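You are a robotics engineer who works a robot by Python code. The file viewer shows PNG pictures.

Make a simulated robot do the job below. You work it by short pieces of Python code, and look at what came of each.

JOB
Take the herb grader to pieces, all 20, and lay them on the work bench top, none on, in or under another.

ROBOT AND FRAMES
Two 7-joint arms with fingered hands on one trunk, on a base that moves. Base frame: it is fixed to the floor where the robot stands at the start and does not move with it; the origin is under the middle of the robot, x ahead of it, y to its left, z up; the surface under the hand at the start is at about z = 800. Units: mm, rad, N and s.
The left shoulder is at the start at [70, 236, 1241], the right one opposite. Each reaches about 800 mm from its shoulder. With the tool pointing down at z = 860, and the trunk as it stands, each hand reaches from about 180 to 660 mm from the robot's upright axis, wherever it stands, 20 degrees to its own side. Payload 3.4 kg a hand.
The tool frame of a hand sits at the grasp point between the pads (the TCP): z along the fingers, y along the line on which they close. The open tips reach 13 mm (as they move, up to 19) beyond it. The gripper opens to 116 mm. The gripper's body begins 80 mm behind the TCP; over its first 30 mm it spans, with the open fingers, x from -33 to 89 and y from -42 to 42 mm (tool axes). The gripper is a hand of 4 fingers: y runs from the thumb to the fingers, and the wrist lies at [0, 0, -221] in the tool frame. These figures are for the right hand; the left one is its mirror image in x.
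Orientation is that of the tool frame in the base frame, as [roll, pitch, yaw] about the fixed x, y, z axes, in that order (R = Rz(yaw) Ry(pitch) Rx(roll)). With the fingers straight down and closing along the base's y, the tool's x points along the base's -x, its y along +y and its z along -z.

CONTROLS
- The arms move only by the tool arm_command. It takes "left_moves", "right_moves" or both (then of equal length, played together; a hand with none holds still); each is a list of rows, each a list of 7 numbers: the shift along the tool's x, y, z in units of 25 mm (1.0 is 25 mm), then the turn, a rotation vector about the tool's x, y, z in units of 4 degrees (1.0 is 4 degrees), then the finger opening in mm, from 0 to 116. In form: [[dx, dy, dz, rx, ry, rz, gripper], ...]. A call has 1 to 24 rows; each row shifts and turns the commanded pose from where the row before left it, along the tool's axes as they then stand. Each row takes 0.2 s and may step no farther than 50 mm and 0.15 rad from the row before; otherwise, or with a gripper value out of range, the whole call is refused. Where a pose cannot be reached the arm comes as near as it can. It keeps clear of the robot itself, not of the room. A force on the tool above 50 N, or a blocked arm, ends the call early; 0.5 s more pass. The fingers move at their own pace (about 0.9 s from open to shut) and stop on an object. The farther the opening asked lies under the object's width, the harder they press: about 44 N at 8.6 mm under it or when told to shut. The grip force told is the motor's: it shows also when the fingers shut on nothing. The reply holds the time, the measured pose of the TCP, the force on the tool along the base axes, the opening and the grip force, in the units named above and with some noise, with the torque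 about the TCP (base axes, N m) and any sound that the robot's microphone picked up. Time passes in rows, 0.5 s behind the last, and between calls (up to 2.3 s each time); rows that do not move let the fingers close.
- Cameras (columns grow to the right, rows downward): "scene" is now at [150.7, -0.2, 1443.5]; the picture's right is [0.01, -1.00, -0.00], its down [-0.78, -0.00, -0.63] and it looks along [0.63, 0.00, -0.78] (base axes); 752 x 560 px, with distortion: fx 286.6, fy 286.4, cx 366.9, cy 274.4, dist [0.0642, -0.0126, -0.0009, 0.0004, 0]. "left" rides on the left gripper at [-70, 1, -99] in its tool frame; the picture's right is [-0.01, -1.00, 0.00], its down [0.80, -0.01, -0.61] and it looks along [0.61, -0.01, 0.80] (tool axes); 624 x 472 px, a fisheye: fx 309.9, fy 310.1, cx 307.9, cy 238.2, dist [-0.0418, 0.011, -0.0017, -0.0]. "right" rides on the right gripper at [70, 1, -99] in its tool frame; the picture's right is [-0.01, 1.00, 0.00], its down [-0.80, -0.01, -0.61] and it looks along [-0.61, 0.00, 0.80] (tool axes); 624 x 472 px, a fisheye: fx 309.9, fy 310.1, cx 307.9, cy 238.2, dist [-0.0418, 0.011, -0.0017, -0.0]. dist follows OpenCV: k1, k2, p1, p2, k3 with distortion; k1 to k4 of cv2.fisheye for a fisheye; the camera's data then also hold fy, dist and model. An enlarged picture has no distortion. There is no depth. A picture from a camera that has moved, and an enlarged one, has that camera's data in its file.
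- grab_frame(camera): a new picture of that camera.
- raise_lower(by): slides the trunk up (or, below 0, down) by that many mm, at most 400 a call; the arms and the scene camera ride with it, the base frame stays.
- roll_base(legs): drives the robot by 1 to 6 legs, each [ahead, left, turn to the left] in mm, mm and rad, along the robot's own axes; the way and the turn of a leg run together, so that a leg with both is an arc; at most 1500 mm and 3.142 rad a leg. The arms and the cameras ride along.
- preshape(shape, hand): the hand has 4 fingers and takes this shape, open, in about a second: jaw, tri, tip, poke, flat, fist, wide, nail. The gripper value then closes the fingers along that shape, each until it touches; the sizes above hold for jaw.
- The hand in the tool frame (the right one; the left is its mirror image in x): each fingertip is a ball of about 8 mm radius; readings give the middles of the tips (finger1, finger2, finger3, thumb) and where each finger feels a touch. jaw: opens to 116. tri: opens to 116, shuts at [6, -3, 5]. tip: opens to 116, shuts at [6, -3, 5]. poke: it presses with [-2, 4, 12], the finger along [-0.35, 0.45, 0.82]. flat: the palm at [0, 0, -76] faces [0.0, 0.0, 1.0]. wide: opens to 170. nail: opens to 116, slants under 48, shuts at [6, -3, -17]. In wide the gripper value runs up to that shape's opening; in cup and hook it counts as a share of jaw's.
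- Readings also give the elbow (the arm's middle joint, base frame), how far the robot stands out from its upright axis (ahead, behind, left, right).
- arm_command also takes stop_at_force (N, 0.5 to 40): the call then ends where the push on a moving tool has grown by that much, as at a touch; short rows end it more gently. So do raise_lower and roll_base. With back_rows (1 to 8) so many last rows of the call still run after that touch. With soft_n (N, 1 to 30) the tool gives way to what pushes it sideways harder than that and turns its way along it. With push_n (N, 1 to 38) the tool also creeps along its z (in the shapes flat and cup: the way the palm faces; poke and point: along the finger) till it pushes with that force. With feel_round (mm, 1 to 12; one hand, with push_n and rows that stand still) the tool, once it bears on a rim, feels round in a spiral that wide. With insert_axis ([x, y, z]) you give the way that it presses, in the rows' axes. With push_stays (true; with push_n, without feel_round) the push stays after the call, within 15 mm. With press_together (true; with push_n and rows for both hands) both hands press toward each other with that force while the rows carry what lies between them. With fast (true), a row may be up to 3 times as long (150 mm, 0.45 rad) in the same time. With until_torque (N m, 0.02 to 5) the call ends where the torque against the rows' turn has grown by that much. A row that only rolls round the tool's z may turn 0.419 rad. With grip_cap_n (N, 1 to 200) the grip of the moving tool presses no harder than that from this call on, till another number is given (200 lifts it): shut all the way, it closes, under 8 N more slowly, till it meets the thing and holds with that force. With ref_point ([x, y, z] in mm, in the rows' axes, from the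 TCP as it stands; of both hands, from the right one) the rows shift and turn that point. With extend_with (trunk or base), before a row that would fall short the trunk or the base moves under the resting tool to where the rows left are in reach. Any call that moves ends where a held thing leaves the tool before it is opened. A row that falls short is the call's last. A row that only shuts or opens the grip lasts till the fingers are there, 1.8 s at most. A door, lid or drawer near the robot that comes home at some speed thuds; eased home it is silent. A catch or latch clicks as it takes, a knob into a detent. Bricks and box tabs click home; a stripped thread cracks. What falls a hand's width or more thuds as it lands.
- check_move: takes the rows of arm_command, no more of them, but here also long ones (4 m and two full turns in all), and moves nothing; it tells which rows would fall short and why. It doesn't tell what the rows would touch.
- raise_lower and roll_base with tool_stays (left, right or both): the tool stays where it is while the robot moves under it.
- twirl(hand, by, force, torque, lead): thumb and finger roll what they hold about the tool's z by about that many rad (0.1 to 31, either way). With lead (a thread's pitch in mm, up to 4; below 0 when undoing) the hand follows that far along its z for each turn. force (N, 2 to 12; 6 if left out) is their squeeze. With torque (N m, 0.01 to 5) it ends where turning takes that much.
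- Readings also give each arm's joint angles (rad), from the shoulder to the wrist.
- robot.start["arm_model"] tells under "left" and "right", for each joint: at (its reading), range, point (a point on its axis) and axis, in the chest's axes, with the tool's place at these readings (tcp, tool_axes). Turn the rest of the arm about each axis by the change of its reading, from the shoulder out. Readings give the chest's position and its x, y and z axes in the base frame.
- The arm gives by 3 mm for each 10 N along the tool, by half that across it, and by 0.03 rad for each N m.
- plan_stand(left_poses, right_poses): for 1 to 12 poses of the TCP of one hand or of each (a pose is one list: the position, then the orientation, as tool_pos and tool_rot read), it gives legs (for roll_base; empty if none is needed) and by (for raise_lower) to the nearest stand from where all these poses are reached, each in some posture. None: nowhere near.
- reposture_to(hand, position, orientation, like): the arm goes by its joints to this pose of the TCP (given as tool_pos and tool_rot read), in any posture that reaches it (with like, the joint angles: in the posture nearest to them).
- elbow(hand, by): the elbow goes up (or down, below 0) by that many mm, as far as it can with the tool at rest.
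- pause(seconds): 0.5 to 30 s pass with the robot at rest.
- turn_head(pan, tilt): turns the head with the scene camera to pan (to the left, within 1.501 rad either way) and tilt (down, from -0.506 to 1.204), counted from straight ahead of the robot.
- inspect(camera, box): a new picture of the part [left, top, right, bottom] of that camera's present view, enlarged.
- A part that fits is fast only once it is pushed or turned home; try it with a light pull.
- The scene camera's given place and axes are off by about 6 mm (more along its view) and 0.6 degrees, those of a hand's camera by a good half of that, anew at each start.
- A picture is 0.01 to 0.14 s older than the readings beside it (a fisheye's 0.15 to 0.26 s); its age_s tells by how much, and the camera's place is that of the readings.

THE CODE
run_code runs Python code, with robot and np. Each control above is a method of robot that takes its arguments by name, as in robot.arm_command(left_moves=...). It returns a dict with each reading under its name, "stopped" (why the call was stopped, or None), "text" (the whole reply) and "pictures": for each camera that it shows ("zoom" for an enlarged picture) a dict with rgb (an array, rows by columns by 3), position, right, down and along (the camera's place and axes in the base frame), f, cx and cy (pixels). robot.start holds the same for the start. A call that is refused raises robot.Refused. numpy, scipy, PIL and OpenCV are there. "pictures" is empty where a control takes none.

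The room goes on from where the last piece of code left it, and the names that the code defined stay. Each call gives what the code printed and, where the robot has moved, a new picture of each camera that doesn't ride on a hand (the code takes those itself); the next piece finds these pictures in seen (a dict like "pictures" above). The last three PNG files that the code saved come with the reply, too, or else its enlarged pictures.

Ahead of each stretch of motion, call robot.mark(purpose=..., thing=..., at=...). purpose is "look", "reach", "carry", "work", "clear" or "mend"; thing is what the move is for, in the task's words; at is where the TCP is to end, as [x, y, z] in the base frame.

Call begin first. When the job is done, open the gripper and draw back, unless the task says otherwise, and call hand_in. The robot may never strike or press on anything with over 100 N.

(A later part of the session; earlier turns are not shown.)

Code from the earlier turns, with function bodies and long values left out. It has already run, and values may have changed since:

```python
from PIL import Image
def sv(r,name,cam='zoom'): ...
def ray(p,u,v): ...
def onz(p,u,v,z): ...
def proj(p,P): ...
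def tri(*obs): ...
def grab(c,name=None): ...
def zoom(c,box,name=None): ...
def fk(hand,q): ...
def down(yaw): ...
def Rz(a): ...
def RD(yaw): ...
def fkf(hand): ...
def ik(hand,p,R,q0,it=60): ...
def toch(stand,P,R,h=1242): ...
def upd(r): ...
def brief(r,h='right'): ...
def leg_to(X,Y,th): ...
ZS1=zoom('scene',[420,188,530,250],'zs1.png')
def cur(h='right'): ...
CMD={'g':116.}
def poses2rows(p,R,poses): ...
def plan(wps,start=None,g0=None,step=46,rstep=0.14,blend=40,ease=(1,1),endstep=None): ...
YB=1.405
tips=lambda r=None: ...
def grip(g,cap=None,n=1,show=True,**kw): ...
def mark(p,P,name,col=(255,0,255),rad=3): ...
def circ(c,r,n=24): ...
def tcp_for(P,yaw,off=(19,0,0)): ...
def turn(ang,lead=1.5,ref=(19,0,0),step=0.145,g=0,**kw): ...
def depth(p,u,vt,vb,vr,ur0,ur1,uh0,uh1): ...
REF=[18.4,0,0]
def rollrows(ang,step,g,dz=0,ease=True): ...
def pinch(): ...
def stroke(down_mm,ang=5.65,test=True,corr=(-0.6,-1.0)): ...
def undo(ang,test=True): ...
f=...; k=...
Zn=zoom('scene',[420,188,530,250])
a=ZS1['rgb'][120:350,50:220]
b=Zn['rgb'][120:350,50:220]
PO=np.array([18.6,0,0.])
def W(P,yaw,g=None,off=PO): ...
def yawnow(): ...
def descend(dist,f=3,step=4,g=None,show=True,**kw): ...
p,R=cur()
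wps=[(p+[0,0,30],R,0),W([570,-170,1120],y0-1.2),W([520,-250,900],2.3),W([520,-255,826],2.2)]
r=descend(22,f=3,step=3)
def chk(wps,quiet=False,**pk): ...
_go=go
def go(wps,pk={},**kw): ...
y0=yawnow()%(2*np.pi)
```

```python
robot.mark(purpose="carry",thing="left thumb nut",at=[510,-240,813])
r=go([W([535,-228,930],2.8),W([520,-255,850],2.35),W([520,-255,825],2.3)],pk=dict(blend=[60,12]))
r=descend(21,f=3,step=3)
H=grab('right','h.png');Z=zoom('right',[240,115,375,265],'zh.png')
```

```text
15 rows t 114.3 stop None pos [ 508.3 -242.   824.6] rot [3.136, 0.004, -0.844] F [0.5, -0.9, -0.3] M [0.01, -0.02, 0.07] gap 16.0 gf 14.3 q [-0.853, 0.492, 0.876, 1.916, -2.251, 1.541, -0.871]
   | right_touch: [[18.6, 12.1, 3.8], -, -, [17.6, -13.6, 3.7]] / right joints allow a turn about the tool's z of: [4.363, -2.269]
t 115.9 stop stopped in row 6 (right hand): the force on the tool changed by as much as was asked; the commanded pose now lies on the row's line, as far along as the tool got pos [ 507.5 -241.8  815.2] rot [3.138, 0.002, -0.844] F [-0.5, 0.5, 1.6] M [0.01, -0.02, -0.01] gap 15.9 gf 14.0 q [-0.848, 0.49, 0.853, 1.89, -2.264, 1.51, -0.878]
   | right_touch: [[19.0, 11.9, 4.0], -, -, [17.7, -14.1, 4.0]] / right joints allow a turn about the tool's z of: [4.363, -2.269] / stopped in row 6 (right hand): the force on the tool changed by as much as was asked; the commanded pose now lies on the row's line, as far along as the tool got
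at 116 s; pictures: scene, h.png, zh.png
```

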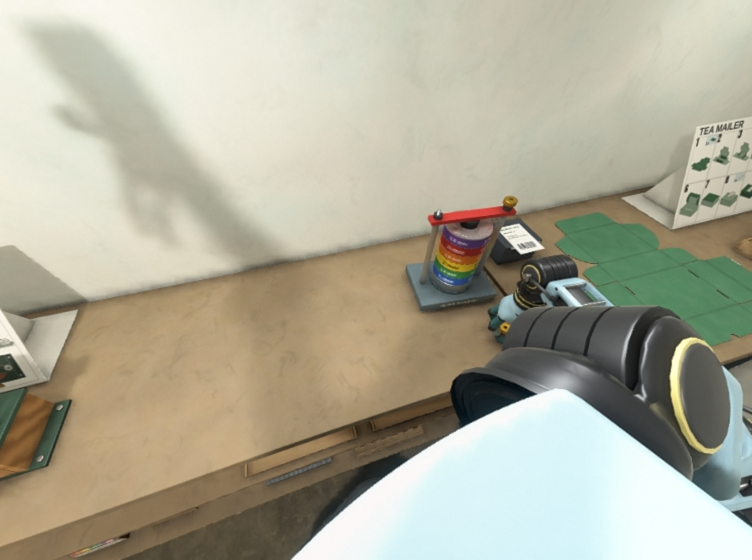

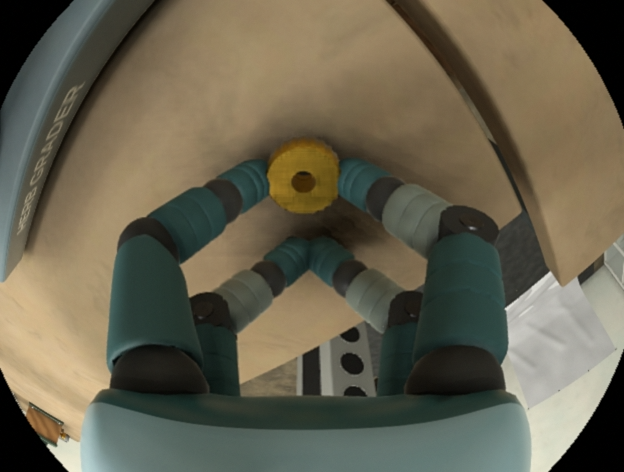

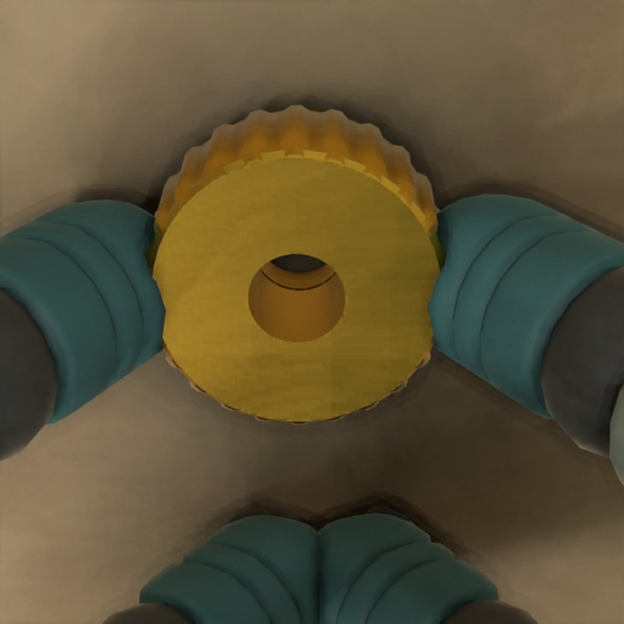

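```python
Zc=zoom('scene',[422,198,458,234],'zc.png')
Zd=zoom('scene',[492,188,528,224],'zd.png')
print(proj(Zc,[[709,-122,1076.6],[709,-122,1067],[709,-122,1053]]),proj(Zd,[[681.5,-281.3,1079],[681.5,-281.3,1053]]))
```

```text
[[367.1 165.2]
 [354.  222.9]
 [335.4 304.7]] [[397.7 160.3]
 [330.7 314.5]]
at 116 s; pictures: zc.png, zd.png
```

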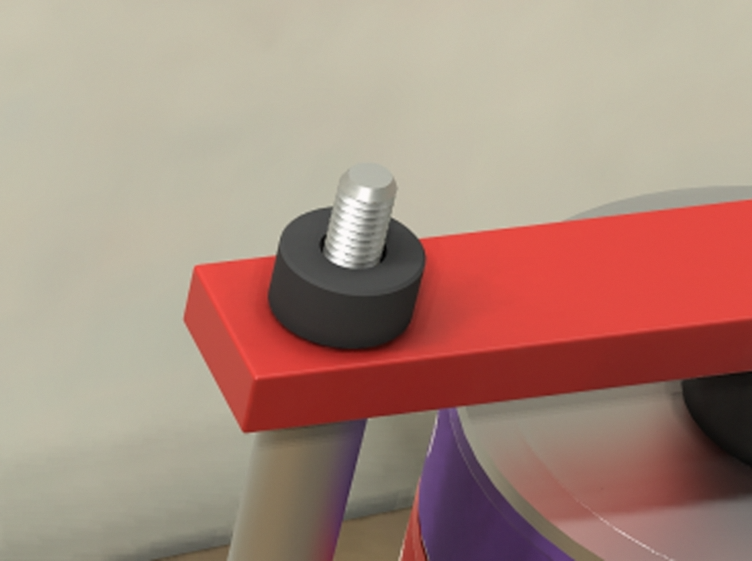

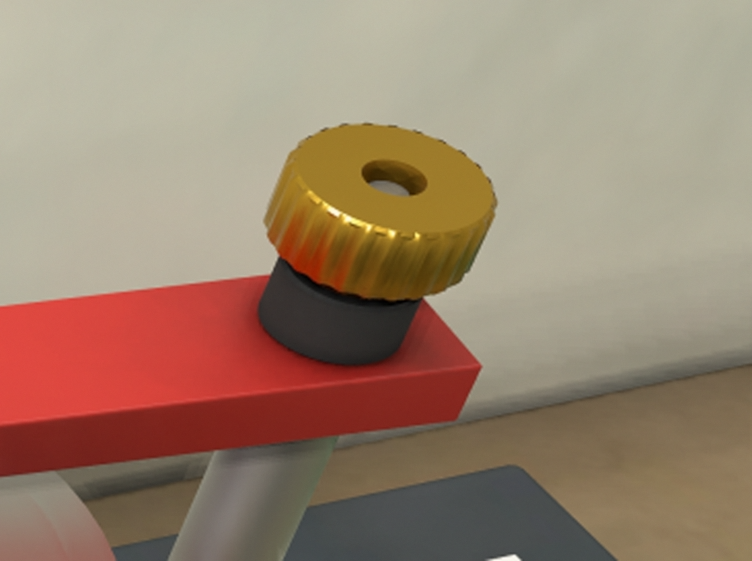

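```python
def release(g,up=1.0,n=3):
    p,R=cur();d=R.T@np.array([0,0,up])/25
    r=upd(robot.arm_command(right_moves=[[*map(float,d),0,0,0,g]]+[[0,0,0,0,0,0,g]]*(n-1)));CMD['g']=g;return r
robot.mark(purpose="clear",thing="left thumb nut",at=[508,-242,860])
r=release(36,0.5,2);brief(r)
RL=np.array([708.8,-122.0]);RR=np.array([681.5,-281.0])
robot.mark(purpose="reach",thing="left collar",at=[712,-103.6,1066.5])
p,R=cur()
wps=[(p+[0,0,45],R,36),W([560,-190,1000],1.9),W([640,-130,1125],1.55),W([*RL,1115],YB,34),W([*RL,1085],YB,32)]
r=go(wps,pk=dict(blend=[20,70,40,20]))
ZH=zoom('right',[240,85,375,235]);mark(ZH,np.vstack([tips(),circ([*RL,1064.3],10),[[*RL,1076.6]]]),'zh.png')
Z=zoom('scene',[410,165,480,235],'z.png')
```

```text
t 117.4 stop None pos [ 507.6 -242.   815.7] rot [3.136, 0.002, -0.844] F [1.8, -0.1, -0.1] M [0.01, 0.0, 0.0] gap 36.9 gf 0.1 q [-0.846, 0.492, 0.853, 1.888, -2.262, 1.511, -0.878]
   | right joints allow a turn about the tool's z of: [4.363, -2.269]
13 rows t 120.5 stop None pos [ 709.9 -106.1 1085.3] rot [-3.14, 0.004, -1.732] F [-0.2, -0.8, -0.3] M [0.01, 0.0, -0.01] gap 31.7 gf 0.1 q [-0.808, 1.58, 1.011, 1.717, -1.536, 1.765, 0.674]
   | right joints allow a turn about the tool's z of: [2.269, -3.665]
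at 121 s; pictures: scene, zh.png, z.png
```

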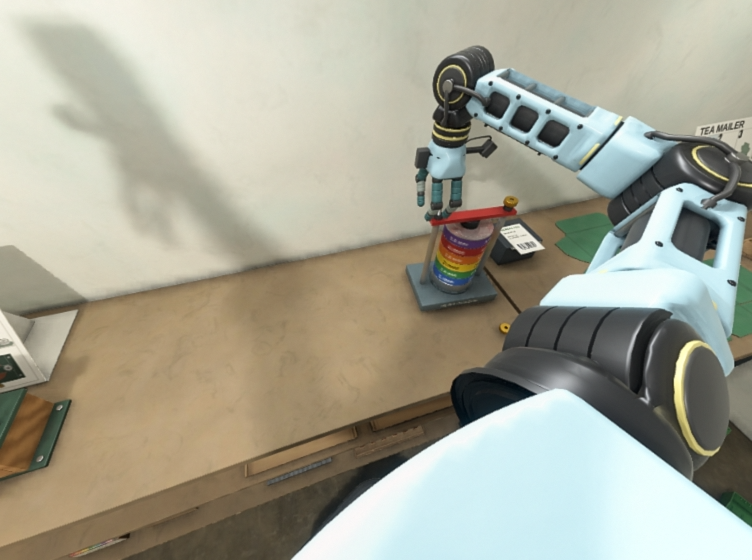

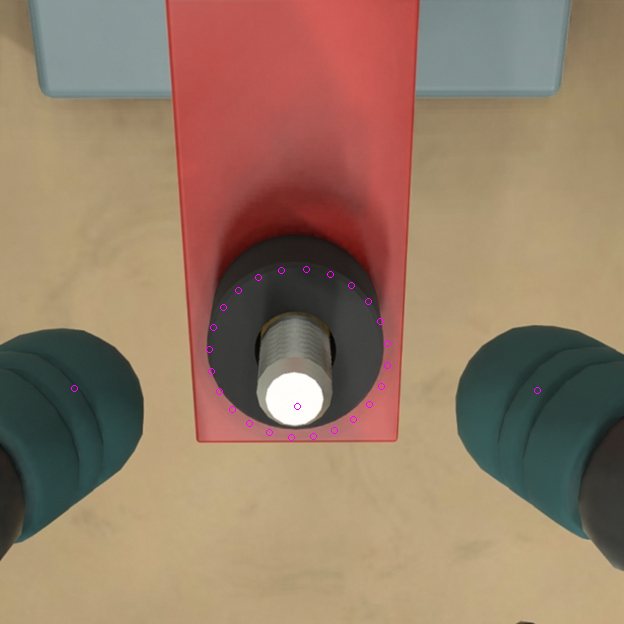

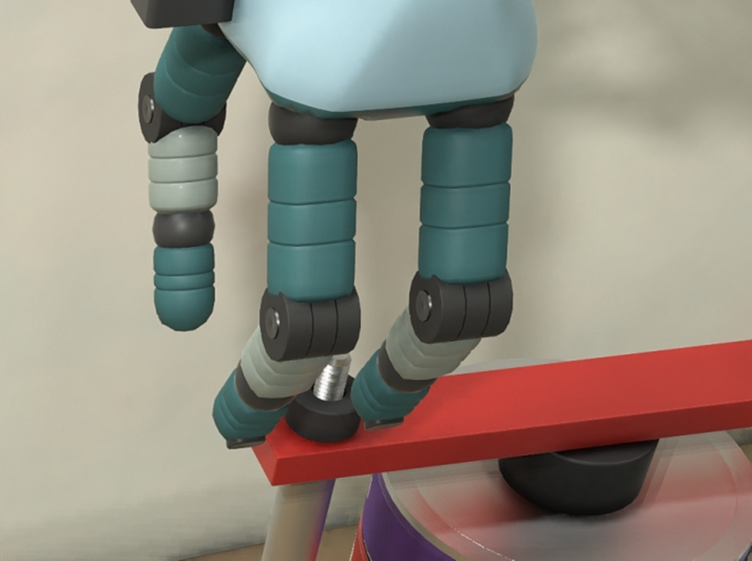

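```python
RL=np.array([709.0,-122.4])
r=_go([W([*RL,1067],YB,30)],pk=dict(step=8),stop_at_force=4)
r=grip(0,cap=6,n=4)
ZH=zoom('right',[240,115,375,265]);mark(ZH,np.vstack([tips(),circ([*RL,1064.3],10),[[*RL,1076.6]]]),'zh.png')
Z=zoom('scene',[422,198,458,234],'z.png')
```

```text
3 rows t 121.8 stop None pos [ 712.1 -103.8 1067.7] rot [3.141, 0.002, -1.739] F [0.0, 0.3, 0.0] M [-0.02, -0.02, -0.02] gap 29.6 gf 0.0 q [-0.829, 1.578, 0.977, 1.723, -1.543, 1.71, 0.682]
   | right joints allow a turn about the tool's z of: [2.269, -3.665]
t 123.7 stop None pos [ 712.  -103.9 1067.8] rot [3.141, 0.002, -1.739] F [0.2, 0.1, -0.5] M [-0.01, 0.0, 0.0] gap 10.4 gf 6.1 q [-0.829, 1.576, 0.977, 1.723, -1.543, 1.71, 0.682]
   | right_touch: [[20.2, 10.7, 3.8], -, -, [18.4, -8.7, 4.4]] / right joints allow a turn about the tool's z of: [2.269, -3.665]
   tips [[19.0, 16.8, 4.3], [-19.4, 6.3, 3.8], [-18.6, -5.8, 3.8], [18.8, -14.9, 4.4]]
at 124 s; pictures: scene, zh.png, z.png
```

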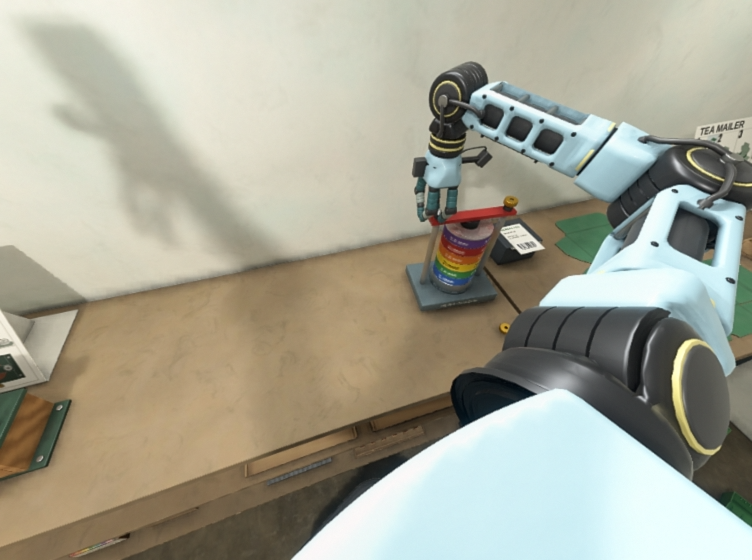

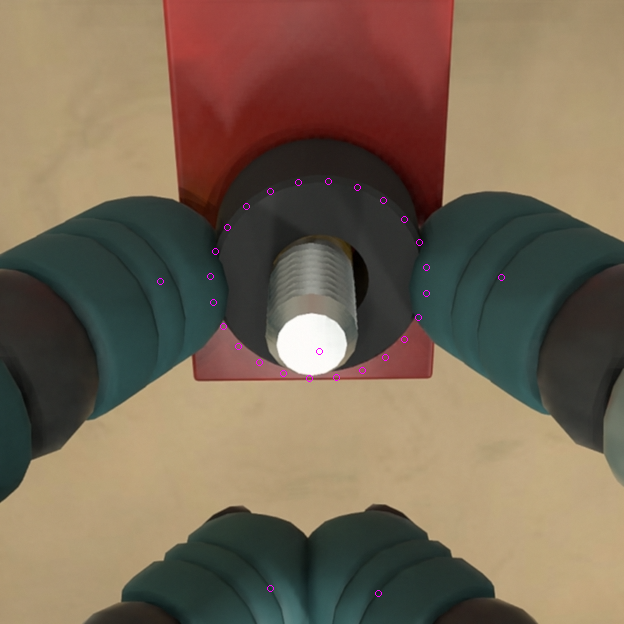

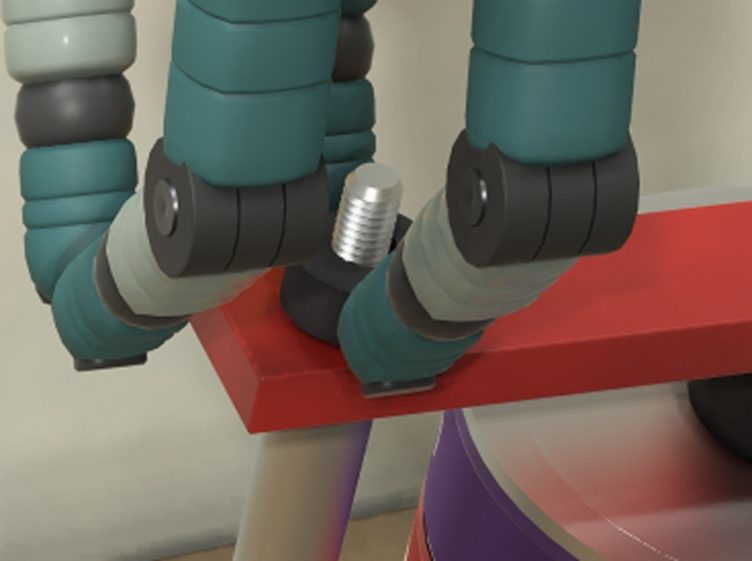

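```python
def lift(dist,step=8,f=6,show=True,**kw):
    return descend(-dist,f=f,step=-step,show=show,**kw)
def held(r): 
    t=r.get('right_touch');return t is not None and sum(x is not None for x in t)>=2
robot.mark(purpose="carry",thing="left collar",at=[542,-191,815])
r=lift(24,step=5,f=4)
assert not r['stopped'] and held(r)
wps=[W([700,-120,1110],YB,0),W([620,-120,1095],1.2),W([560,-165,960],0.7),W([524,-195,850],0.25),W([524,-195,823],0.2)]
r=go(wps,pk=dict(blend=[10,40,60,12]))
assert held(r)
r=descend(12,f=2.5,step=3)
H=grab('right','h.png')
```

```text
t 125.2 stop None pos [ 712.7 -101.1 1091.7] rot [-3.14, 0.004, -1.739] F [0.1, 1.1, -0.2] M [0.01, 0.0, 0.01] gap 9.4 gf 5.9 q [-0.787, 1.597, 0.998, 1.709, -1.522, 1.772, 0.688]
   | right_touch: [[19.9, 11.0, 3.7], -, -, [19.1, -8.9, 5.0]] / right joints allow a turn about the tool's z of: [2.269, -3.665]
12 rows t 128.2 stop None pos [ 541.6 -194.3  823.4] rot [-3.141, -0.004, -2.939] F [0.6, 0.4, 0.2] M [0.0, 0.0, 0.0] gap 10.3 gf 2.5 q [-0.845, 0.635, 0.724, 1.957, -2.229, 1.497, 1.449]
   | right_touch: [[20.0, 12.5, 4.1], -, -, [18.9, -8.3, 4.3]] / right joints allow a turn about the tool's z of: [2.094, -4.538]
t 129.8 stop stopped in row 4 (right hand): the force on the tool changed by as much as was asked; the commanded pose now lies on the row's line, as far along as the tool got pos [ 543.4 -194.2  814.9] rot [-3.139, 0.0, -2.94] F [-0.4, 1.1, 0.4] M [0.03, -0.01, 0.0] gap 10.4 gf 3.5 q [-0.836, 0.632, 0.698, 1.939, -2.244, 1.471, 1.447]
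   | right_touch: [[20.1, 12.5, 5.0], -, -, [19.5, -8.4, 4.7]] / right joints allow a turn about the tool's z of: [2.094, -4.538] / stopped in row 4 (right hand): the force on the tool changed by as much as was asked; the commanded pose now lies on the row's line, as far along as the tool got
at 130 s; pictures: scene, h.png
```

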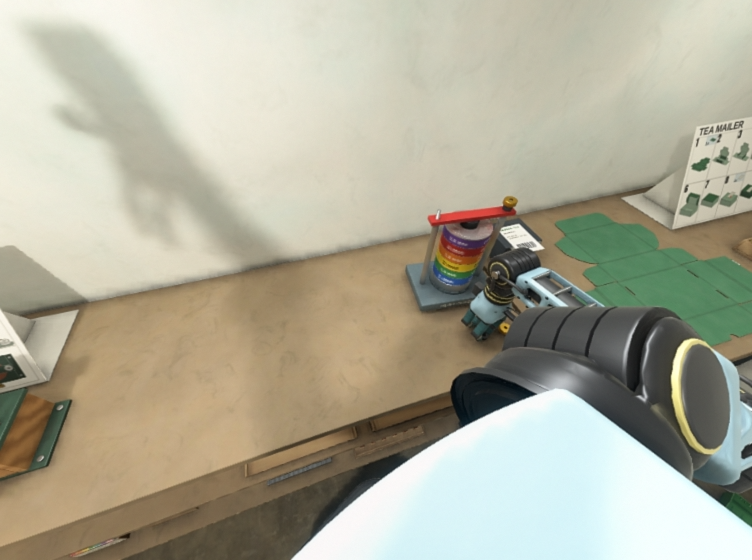

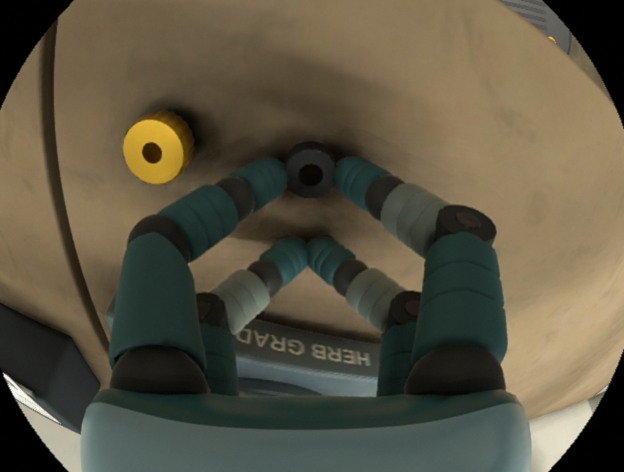

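```python
robot.mark(purpose="clear",thing="left collar",at=[543,-194,860])
r=release(32,0.5,2)
robot.mark(purpose="reach",thing="right thumb nut",at=[690,-297,1079])
p,R=cur();YR=-1.08
wps=[(p+[0,0,45],R,32),W([550,-245,1010],-0.45,40),W([610,-280,1130],-0.9),W([*RR,1125],YR,44),W([*RR,1096],YR,44)]
r=go(wps,pk=dict(blend=[20,70,40,15]))
def toolxy(p,u,v,z):
    X=onz(p,u,v,z);P,R=cur();t=R.T@(X-P)+[-0.4,1.2,0];return P+R@t,t
ZH=zoom('right',[240,95,375,245]);mark(ZH,np.vstack([tips(),circ([*RR,1079],14),[[*RR,1079]]]),'zh.png')
```

```text
14 rows t 135.0 stop None pos [ 688.9 -296.5 1095.5] rot [-3.138, 0.0, 2.06] F [0.9, 0.5, -0.4] M [0.01, 0.02, -0.02] gap 44.4 gf 0.1 q [-1.002, 1.426, 1.36, 1.285, -1.754, 1.885, 2.553]
   | right joints allow a turn about the tool's z of: [0.349, -5.411]
at 135 s; pictures: scene, zh.png
```

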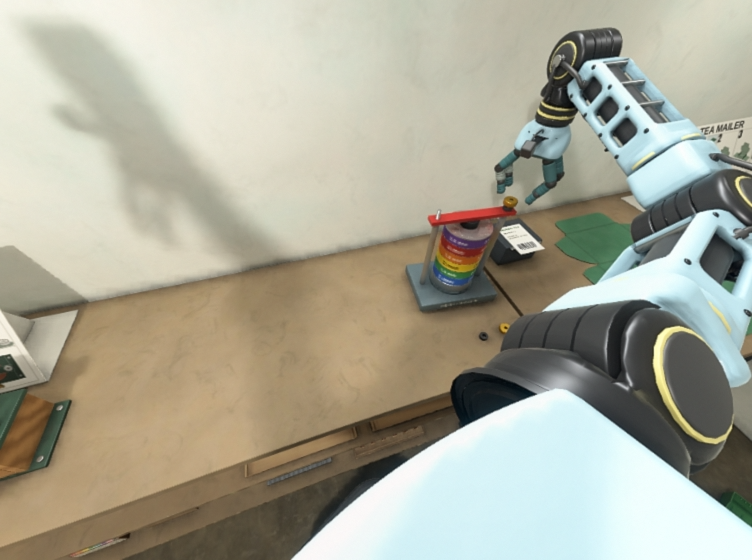

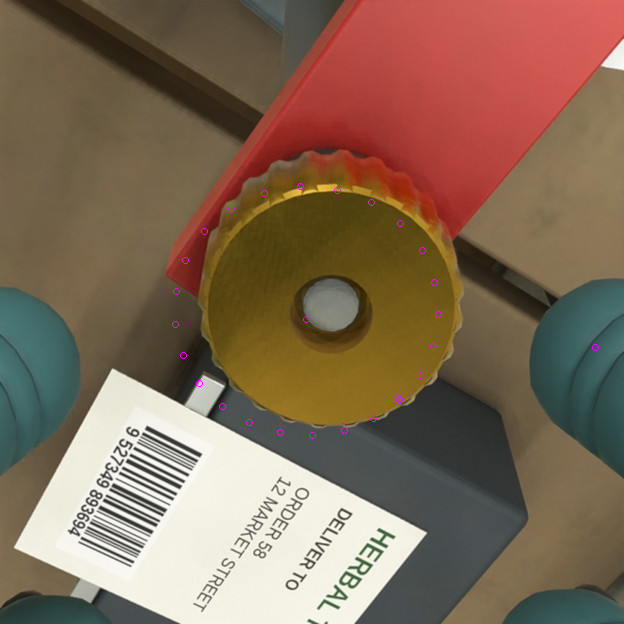

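```python
X,t=toolxy(ZH,331,314,1079);print(X,t)
RR=X[:2].copy();YR=-1.28
r=go([W([*RR,1078.5],YR,40)],pk=dict(step=10))
ZH=zoom('right',[240,115,375,265]);mark(ZH,np.vstack([tips(),circ([*RR,1079],14),[[*RR,1079]]]),'zh.png')
def nutpix(p):
    return None
print(pinch())
```

```text
[ 684.7 -279.  1079. ] [17.4  4.6 16.5]
3 rows t 136.3 stop None pos [ 689.  -298.9 1077.3] rot [3.139, -0.003, 1.859] F [0.1, 0.0, -0.6] M [0.03, 0.01, 0.02] gap 40.6 gf 0.1 q [-0.925, 1.405, 1.253, 1.29, -1.759, 1.847, 2.752]
   | right joints allow a turn about the tool's z of: [0.175, -5.76]
[ 683.8 -281.2 1072.4]
at 136 s; pictures: scene, zh.png
```

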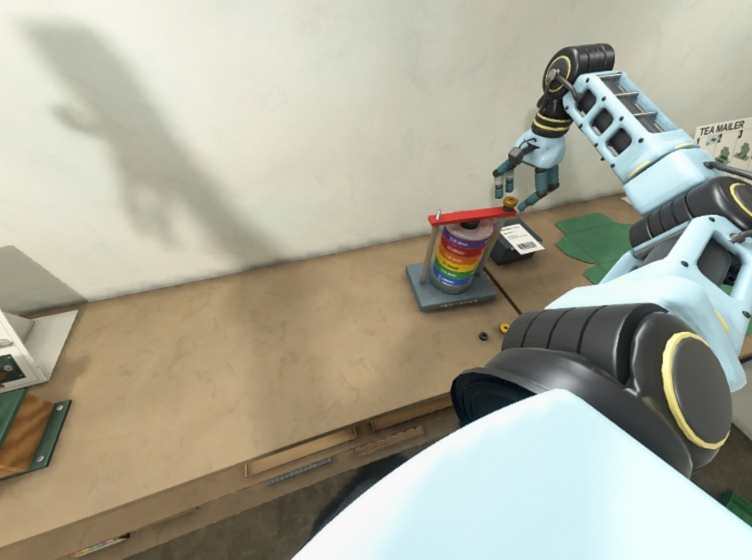

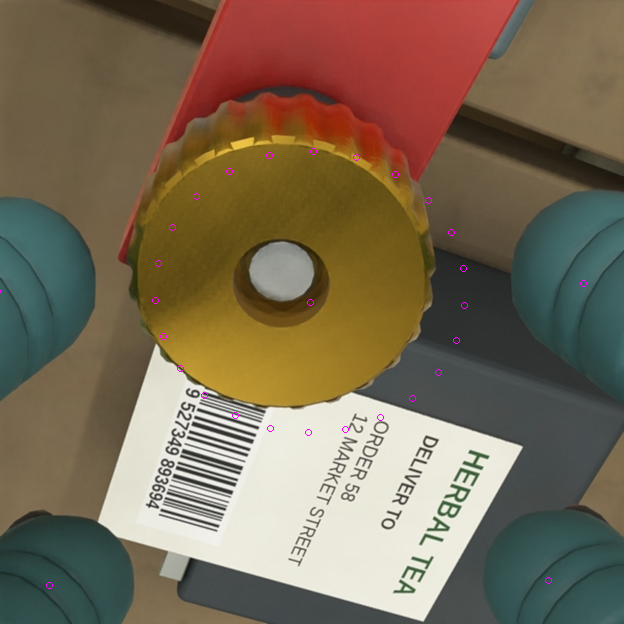

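```python
robot.mark(purpose="work",thing="right thumb nut",at=[683,-281,1080])
r=upd(robot.arm_command(right_moves=[[0.8/25,-2.0/25,-1/25,0,0,0,30]]))
r,f=undo(5.62,test=False)
ZH=zoom('right',[240,115,375,265],'zh.png')
Zd2=zoom('scene',[492,188,528,224],'zd.png')
```

```text
grip [[19.7, 13.2, 3.7], None, None, [18.5, -14.0, 4.4]] [0.4, -0.9, 0.4] [ 682.8 -280.3 1073.9] q7 2.756
 turned [[19.0, 11.8, 4.3], None, None, [17.7, -14.3, 3.7]] [0.9, -1.2, 1.3] [ 682.2 -279.8 1074.1] q7 -2.852
at 148 s; pictures: scene, zh.png, zd.png
```

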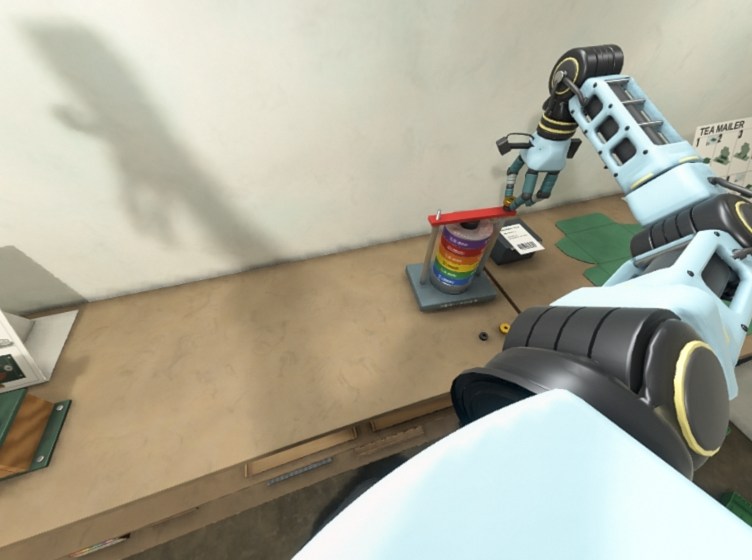

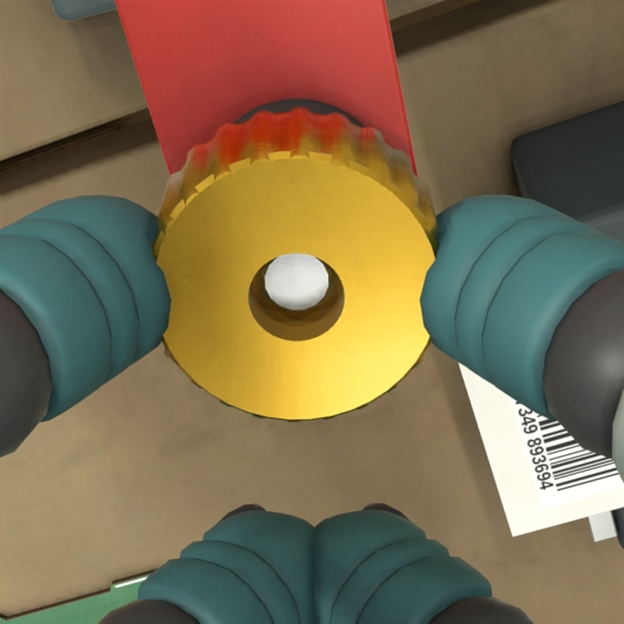

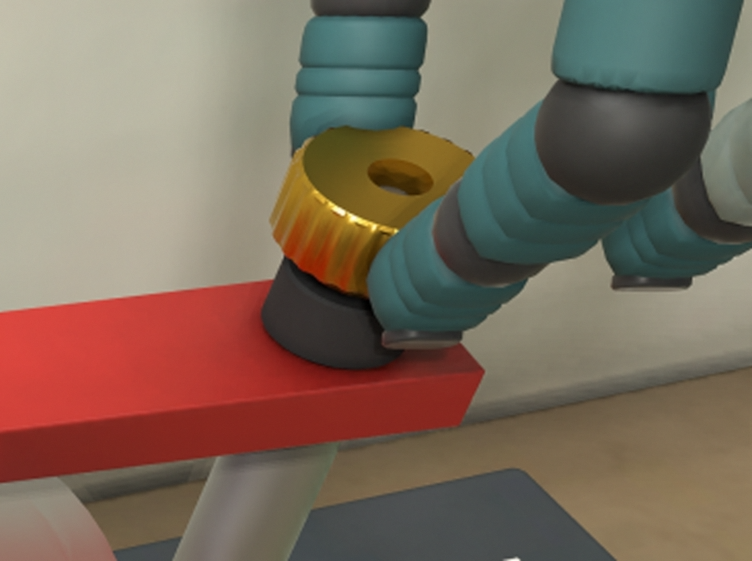

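```python
r,f=stroke(-1.0,ang=5.65,test=False,corr=(-0.3,-0.6));assert not r['stopped']
r,f=stroke(-1.0,ang=5.65,test=False,corr=(-0.3,-0.6));assert not r['stopped']
r,f=stroke(-1.0,ang=5.65,test=True,corr=(-0.3,-0.6));assert not r['stopped']
if f<-1.8: r,f=stroke(2.8,ang=5.6,test=True,corr=(-0.3,-0.6))
brief(r)
ZH=zoom('right',[240,115,375,265],'zh.png')
Zd2=zoom('scene',[492,188,528,224],'zd.png')
```

```text
grip [None, None, None, [18.5, -13.6, 4.7]] [-0.4, 0.0, 0.1] [ 681.5 -280.5 1074.2] q7 2.768
 turned [[19.5, 13.6, 3.7], None, None, [17.7, -13.1, 4.0]] [-2.7, 1.2, -0.2] [ 681.7 -280.1 1074.4] q7 -2.882
grip None [0.0, 0.8, -0.7] [ 682.3 -281.6 1076.6] q7 2.747
 turned [[17.6, 12.4, 4.7], None, None, [19.6, -13.7, 3.5]] [-0.5, 0.4, 1.3] [ 682.7 -280.3 1075.3] q7 -2.871
grip None [0.0, -0.3, -0.2] [ 681.2 -280.2 1076.4] q7 2.765
 turned [[19.3, 12.7, 3.4], None, None, [18.4, -13.0, 3.8]] [-0.2, -0.1, 0.1] [ 681.7 -280.5 1076.1] q7 -2.864
 pull [-0.75, 1.06, -5.74] [ 681.3 -280.1 1078.4]
grip None [-0.5, -0.1, -0.2] [ 681.2 -280.8 1078.1] q7 2.716
t 202.3 stop stopped in row 4 (right hand): the held thing left the tool; the commanded pose is now the measured one pos [ 691.2 -295.5 1082.6] rot [3.139, -0.005, 2.165] F [0.1, 0.2, -0.2] M [-0.02, -0.06, 0.05] gap 14.4 gf 14.2 q [-0.443, 1.374, 0.908, 1.285, -1.887, 1.944, 2.431]
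   | right_touch: [[19.2, 15.1, 4.7], -, -, [18.7, -10.8, 4.5]] / right joints allow a turn about the tool's z of: [0.524, -5.411] / stopped in row 4 (right hand): the held thing left the tool; the commanded pose is now the measured one
t 202.3 stop stopped in row 4 (right hand): the held thing left the tool; the commanded pose is now the measured one pos [ 691.2 -295.5 1082.6] rot [3.139, -0.005, 2.165] F [0.1, 0.2, -0.2] M [-0.02, -0.06, 0.05] gap 14.4 gf 14.2 q [-0.443, 1.374, 0.908, 1.285, -1.887, 1.944, 2.431]
   | right_touch: [[19.2, 15.1, 4.7], -, -, [18.7, -10.8, 4.5]] / right joints allow a turn about the tool's z of: [0.524, -5.411] / stopped in row 4 (right hand): the held thing left the tool; the commanded pose is now the measured one
at 202 s; pictures: scene, zh.png, zd.png
```

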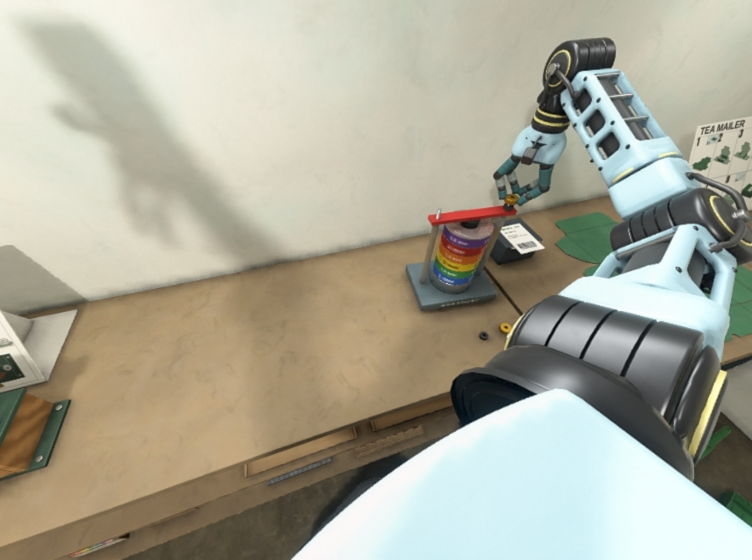

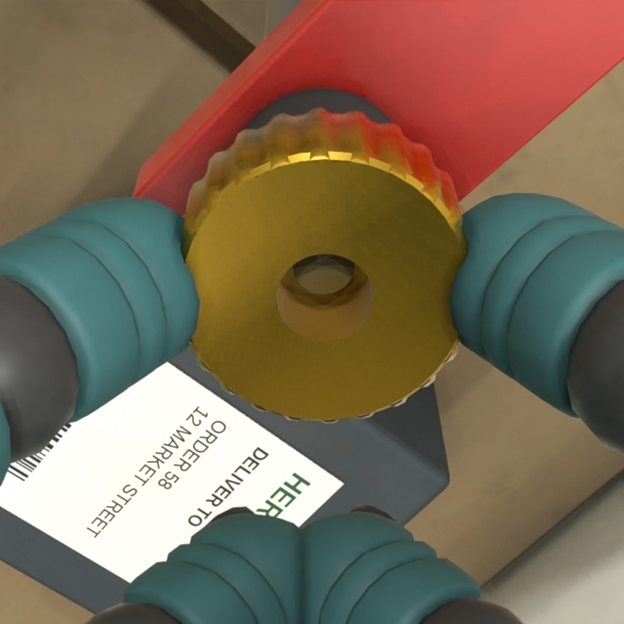

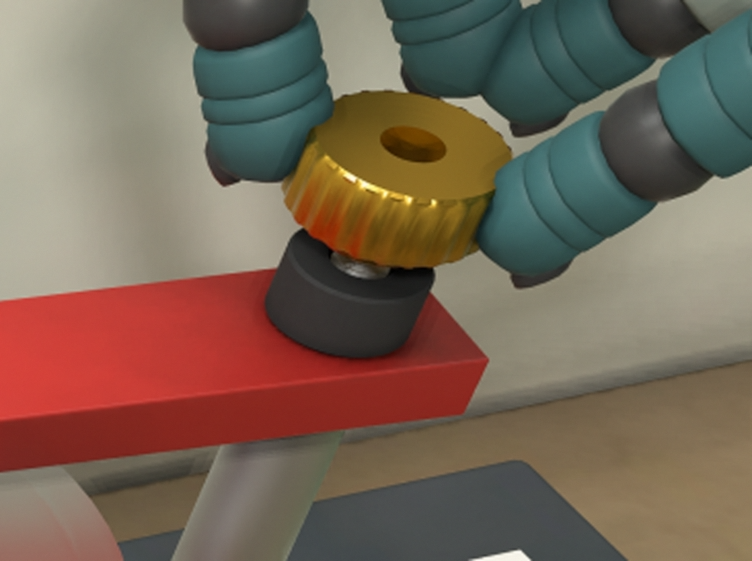

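```python
def turnon(ang):
    rows=rollrows(-ang,0.149,0,ease=False)
    r=upd(robot.arm_command(right_moves=rows,ref_point=REF,soft_n=1.5));brief(r);assert not r['stopped']
    r=upd(robot.arm_command(right_moves=[[0,0,-2/25,0,0,0,0]]*2+[[0,0,0,0,0,0,0]]*3))
    print(' pull',r['right_mean force'],pinch());return r,r['right_mean force'][2]
r,f=turnon(3.55)
ZH=zoom('right',[240,115,375,265],'zh.png')
Zd2=zoom('scene',[492,188,528,224],'zd.png')
```

```text
t 207.8 stop None pos [ 668.  -269.5 1083.6] rot [-3.137, -0.001, -0.559] F [1.5, 4.9, -0.5] M [0.0, -0.01, 0.05] gap 14.3 gf 13.7 q [-0.515, 1.257, 1.044, 1.504, -1.909, 2.032, -1.031]
   | right_touch: [[18.7, 13.8, 4.0], -, -, [19.1, -12.3, 3.8]] / right joints allow a turn about the tool's z of: [4.014, -1.92]
 pull [1.54, 2.63, -1.78] [ 681.8 -280.1 1080.9]
at 209 s; pictures: scene, zh.png, zd.png
```

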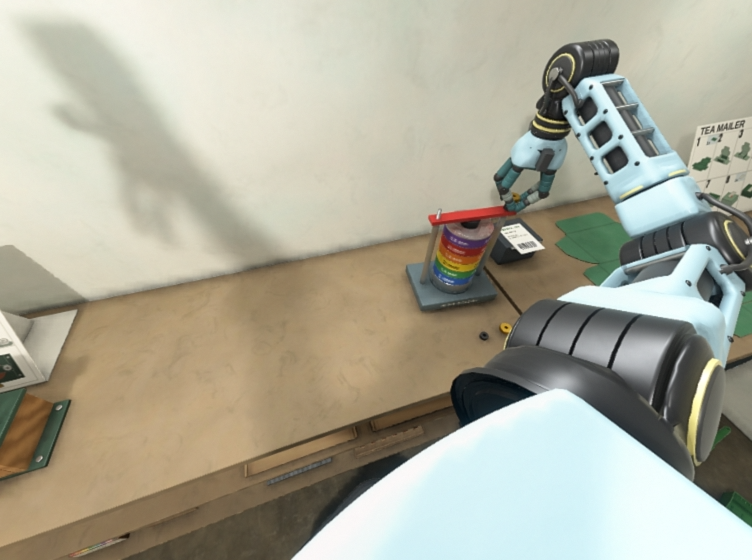

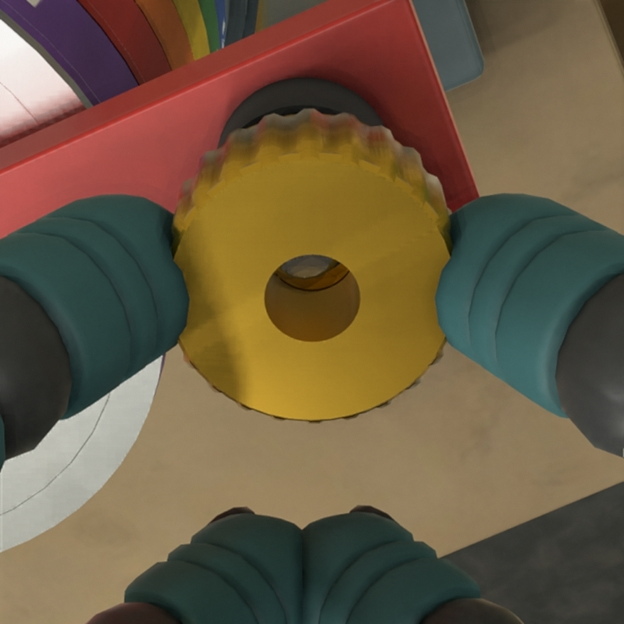

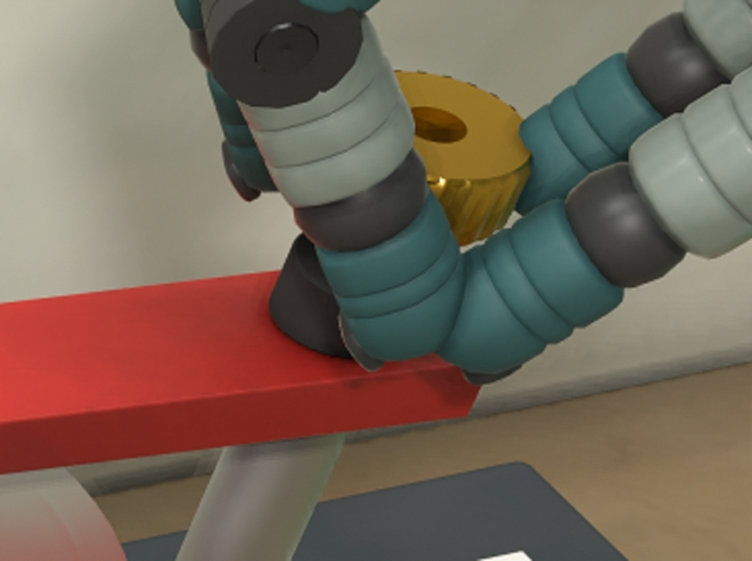

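```python
robot.mark(purpose="carry",thing="right thumb nut",at=[522,-117,815])
p,R=cur();d=R.T@np.array([.4,.8,4.5])/25
r=upd(robot.arm_command(right_moves=[[*map(float,d),0,0,0,0]]+[[0,0,-4.5/25,0,0,0,0]]*2,stop_at_force=5));brief(r)
assert not r['stopped'] and held(r)
p,R=cur();y0=yawnow()%(2*np.pi)
wps=[(p+[-3,0,10],R,0),W([605,-270,1085],2.4),W([548,-175,950],2.1),W([528,-135,850],1.95),W([528,-135,823],1.9)]
r=go(wps,pk=dict(blend=[5,40,60,12]))
assert held(r)
r=descend(12,f=2.5,step=3)
H=grab('right','h.png')
Zd2=zoom('scene',[492,188,528,224],'zd.png')
```

```text
t 210.2 stop None pos [ 666.7 -271.5 1102.5] rot [-3.139, 0.002, -0.568] F [-0.6, -0.5, -0.1] M [0.01, -0.02, 0.0] gap 14.2 gf 14.1 q [-0.723, 1.319, 1.213, 1.484, -1.819, 2.014, -1.002]
   | right_touch: [[19.5, 14.2, 4.2], -, -, [19.3, -11.5, 3.8]] / right joints allow a turn about the tool's z of: [4.014, -1.92]
12 rows t 213.1 stop None pos [ 522.6 -115.5  823.5] rot [3.137, 0.001, -1.244] F [-0.1, -0.6, -1.0] M [0.05, 0.02, 0.0] gap 14.2 gf 13.6 q [-0.878, 0.611, 0.572, 2.189, -2.33, 1.511, 0.0]
   | right_touch: [[19.3, 14.4, 4.0], -, -, [18.9, -12.8, 4.7]] / right joints allow a turn about the tool's z of: [3.491, -3.142]
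t 214.5 stop stopped in row 4 (right hand): the force on the tool changed by as much as was asked; the commanded pose now lies on the row's line, as far along as the tool got pos [ 520.8 -115.7  814.6] rot [3.138, -0.001, -1.244] F [-0.3, 0.8, -0.6] M [-0.01, 0.03, -0.02] gap 14.3 gf 13.9 q [-0.873, 0.611, 0.552, 2.169, -2.344, 1.489, -0.002]
   | right_touch: [[19.2, 14.4, 3.9], -, -, [18.5, -12.2, 4.3]] / right joints allow a turn about the tool's z of: [3.491, -3.142] / stopped in row 4 (right hand): the force on the tool changed by as much as was asked; the commanded pose now lies on the row's line, as far along as the tool got
at 214 s; pictures: scene, h.png, zd.png
```

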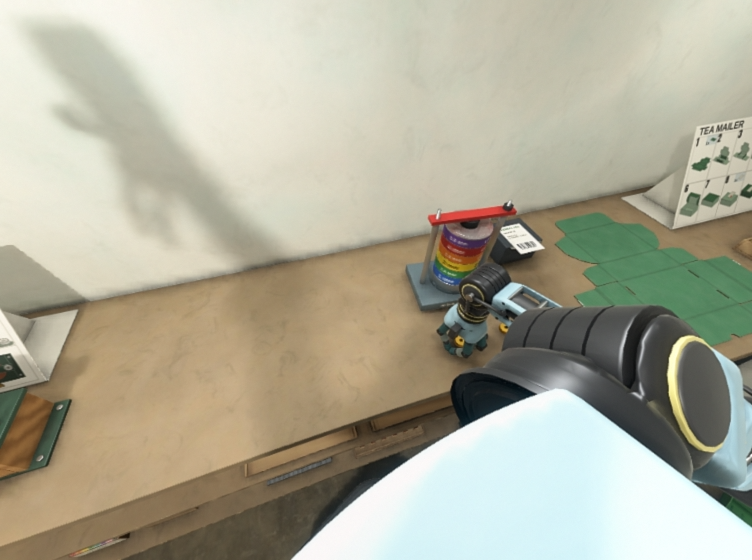

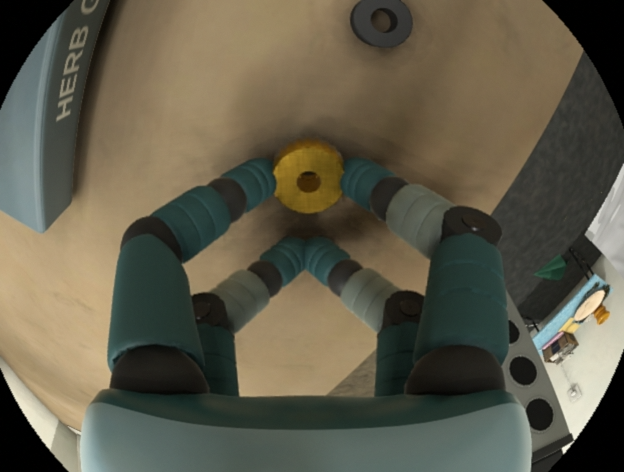

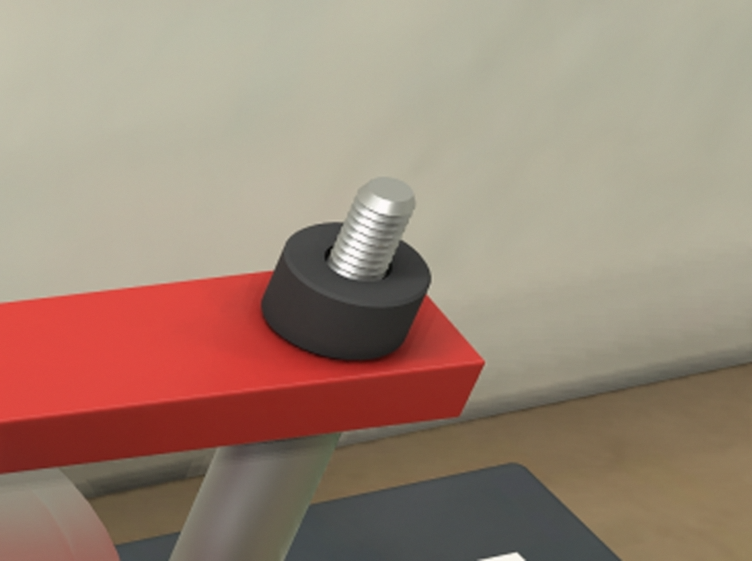

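```python
robot.mark(purpose="clear",thing="right thumb nut",at=[521,-116,860])
r=release(38,0.5,2)
RR=np.array([681.9,-280.2]);P2=np.array([-18.8,0,0])
robot.mark(purpose="reach",thing="right collar",at=[679,-299,1067])
p,R=cur()
wps=[(p+[0,0,45],R,38),W([550,-200,990],1.7,off=P2),W([625,-270,1120],1.5,off=P2),W([*RR,1112],YB,34,off=P2),W([*RR,1085],YB,32,off=P2)]
r=go(wps,pk=dict(blend=[20,70,35,15]))
ZH=zoom('right',[240,160,375,310]);mark(ZH,np.vstack([tips(),circ([*RR,1064.3],10),[[*RR,1076.6]]]),'zh.png')
```

```text
13 rows t 219.5 stop None pos [ 677.3 -299.2 1086.8] rot [-3.139, 0.002, -1.734] F [-0.2, 0.5, 0.5] M [-0.01, -0.02, 0.0] gap 31.4 gf 0.1 q [-0.974, 1.372, 1.34, 1.339, -1.77, 1.885, 0.066]
   | right joints allow a turn about the tool's z of: [2.967, -2.967]
at 220 s; pictures: scene, zh.png
```

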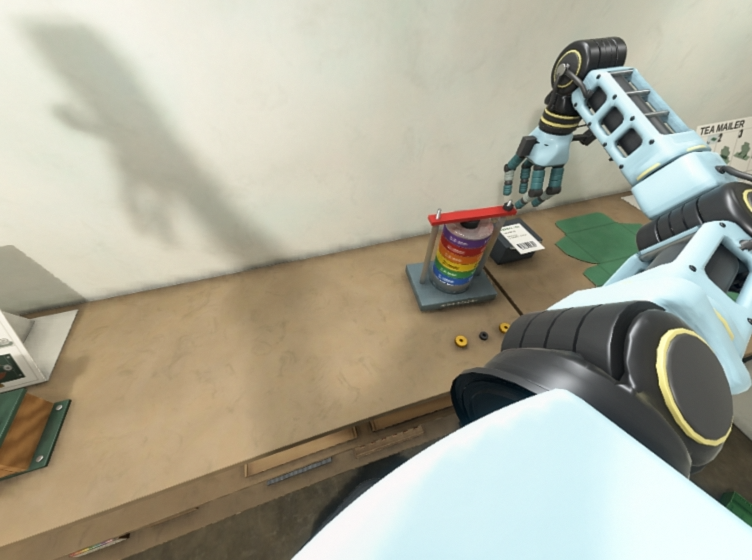

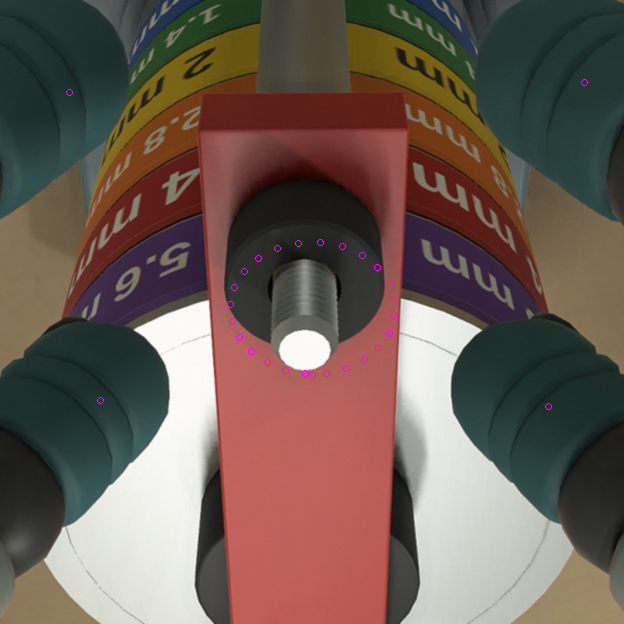

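```python
for z in (1048,1050,1052,1054,1056):
    print(z,np.linalg.norm(onz(ZH,199.5,128,z)-onz(ZH,408.5,128,z)).round(2),np.linalg.norm(onz(ZH,229,600,z)-onz(ZH,389,600,z)).round(2),toolxy(ZH,305,283,z+10),np.linalg.norm(onz(ZH,226,283,z+10)-onz(ZH,385,283,z+10)).round(2),toolxy(ZH,305,349,z+22.6)[0])
Zd2=zoom('scene',[485,160,560,235]);mark(Zd2,np.vstack([tips(),circ([*RR,1064.3],10),[[*RR,1076.6]]]),'zd.png')
```

```text
1048 25.94 26.85 (array([ 681.8, -279.4, 1058. ]), array([-20.2,  -1.2,  28.8])) 20.01 [ 681.9 -278.8 1070.6]
1050 25.57 26.46 (array([ 681.6, -280.8, 1060. ]), array([-18.8,  -1.2,  26.8])) 19.69 [ 681.6 -280.4 1072.6]
1052 25.19 26.07 (array([ 681.3, -282.2, 1062. ]), array([-17.4,  -1.1,  24.8])) 19.38 [ 681.3 -282.  1074.6]
1054 24.81 25.68 (array([ 681. , -283.6, 1064. ]), array([-15.9,  -1.1,  22.8])) 19.06 [ 681.  -283.5 1076.6]
1056 24.43 25.28 (array([ 680.8, -285. , 1066. ]), array([-14.5,  -1.1,  20.8])) 18.75 [ 680.7 -285.1 1078.6]
at 220 s; pictures: zd.png
```

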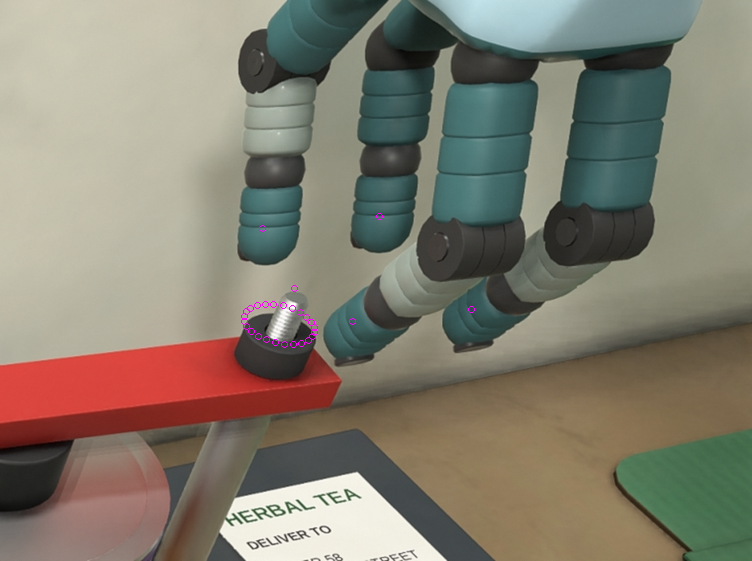

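```python
ZHa=ZH
RR=np.array([681.4,-281.4])
r=_go([W([*RR,1066],YB,30,off=P2)],pk=dict(step=8),stop_at_force=4)
ZH=zoom('right',[240,160,375,310]);mark(ZH,np.vstack([tips(),circ([*RR,1062.3],10),[[*RR,1074.6]]]),'zh.png')
Zd2=zoom('scene',[492,188,528,224],'zd.png')
```

```text
4 rows t 220.9 stop None pos [ 679.  -299.9 1063.3] rot [-3.14, 0.001, -1.743] F [0.2, 0.1, 0.3] M [-0.02, -0.02, -0.01] gap 30.0 gf 0.1 q [-0.937, 1.356, 1.258, 1.34, -1.77, 1.838, 0.075]
   | right joints allow a turn about the tool's z of: [2.967, -2.967]
at 221 s; pictures: scene, zh.png, zd.png
```

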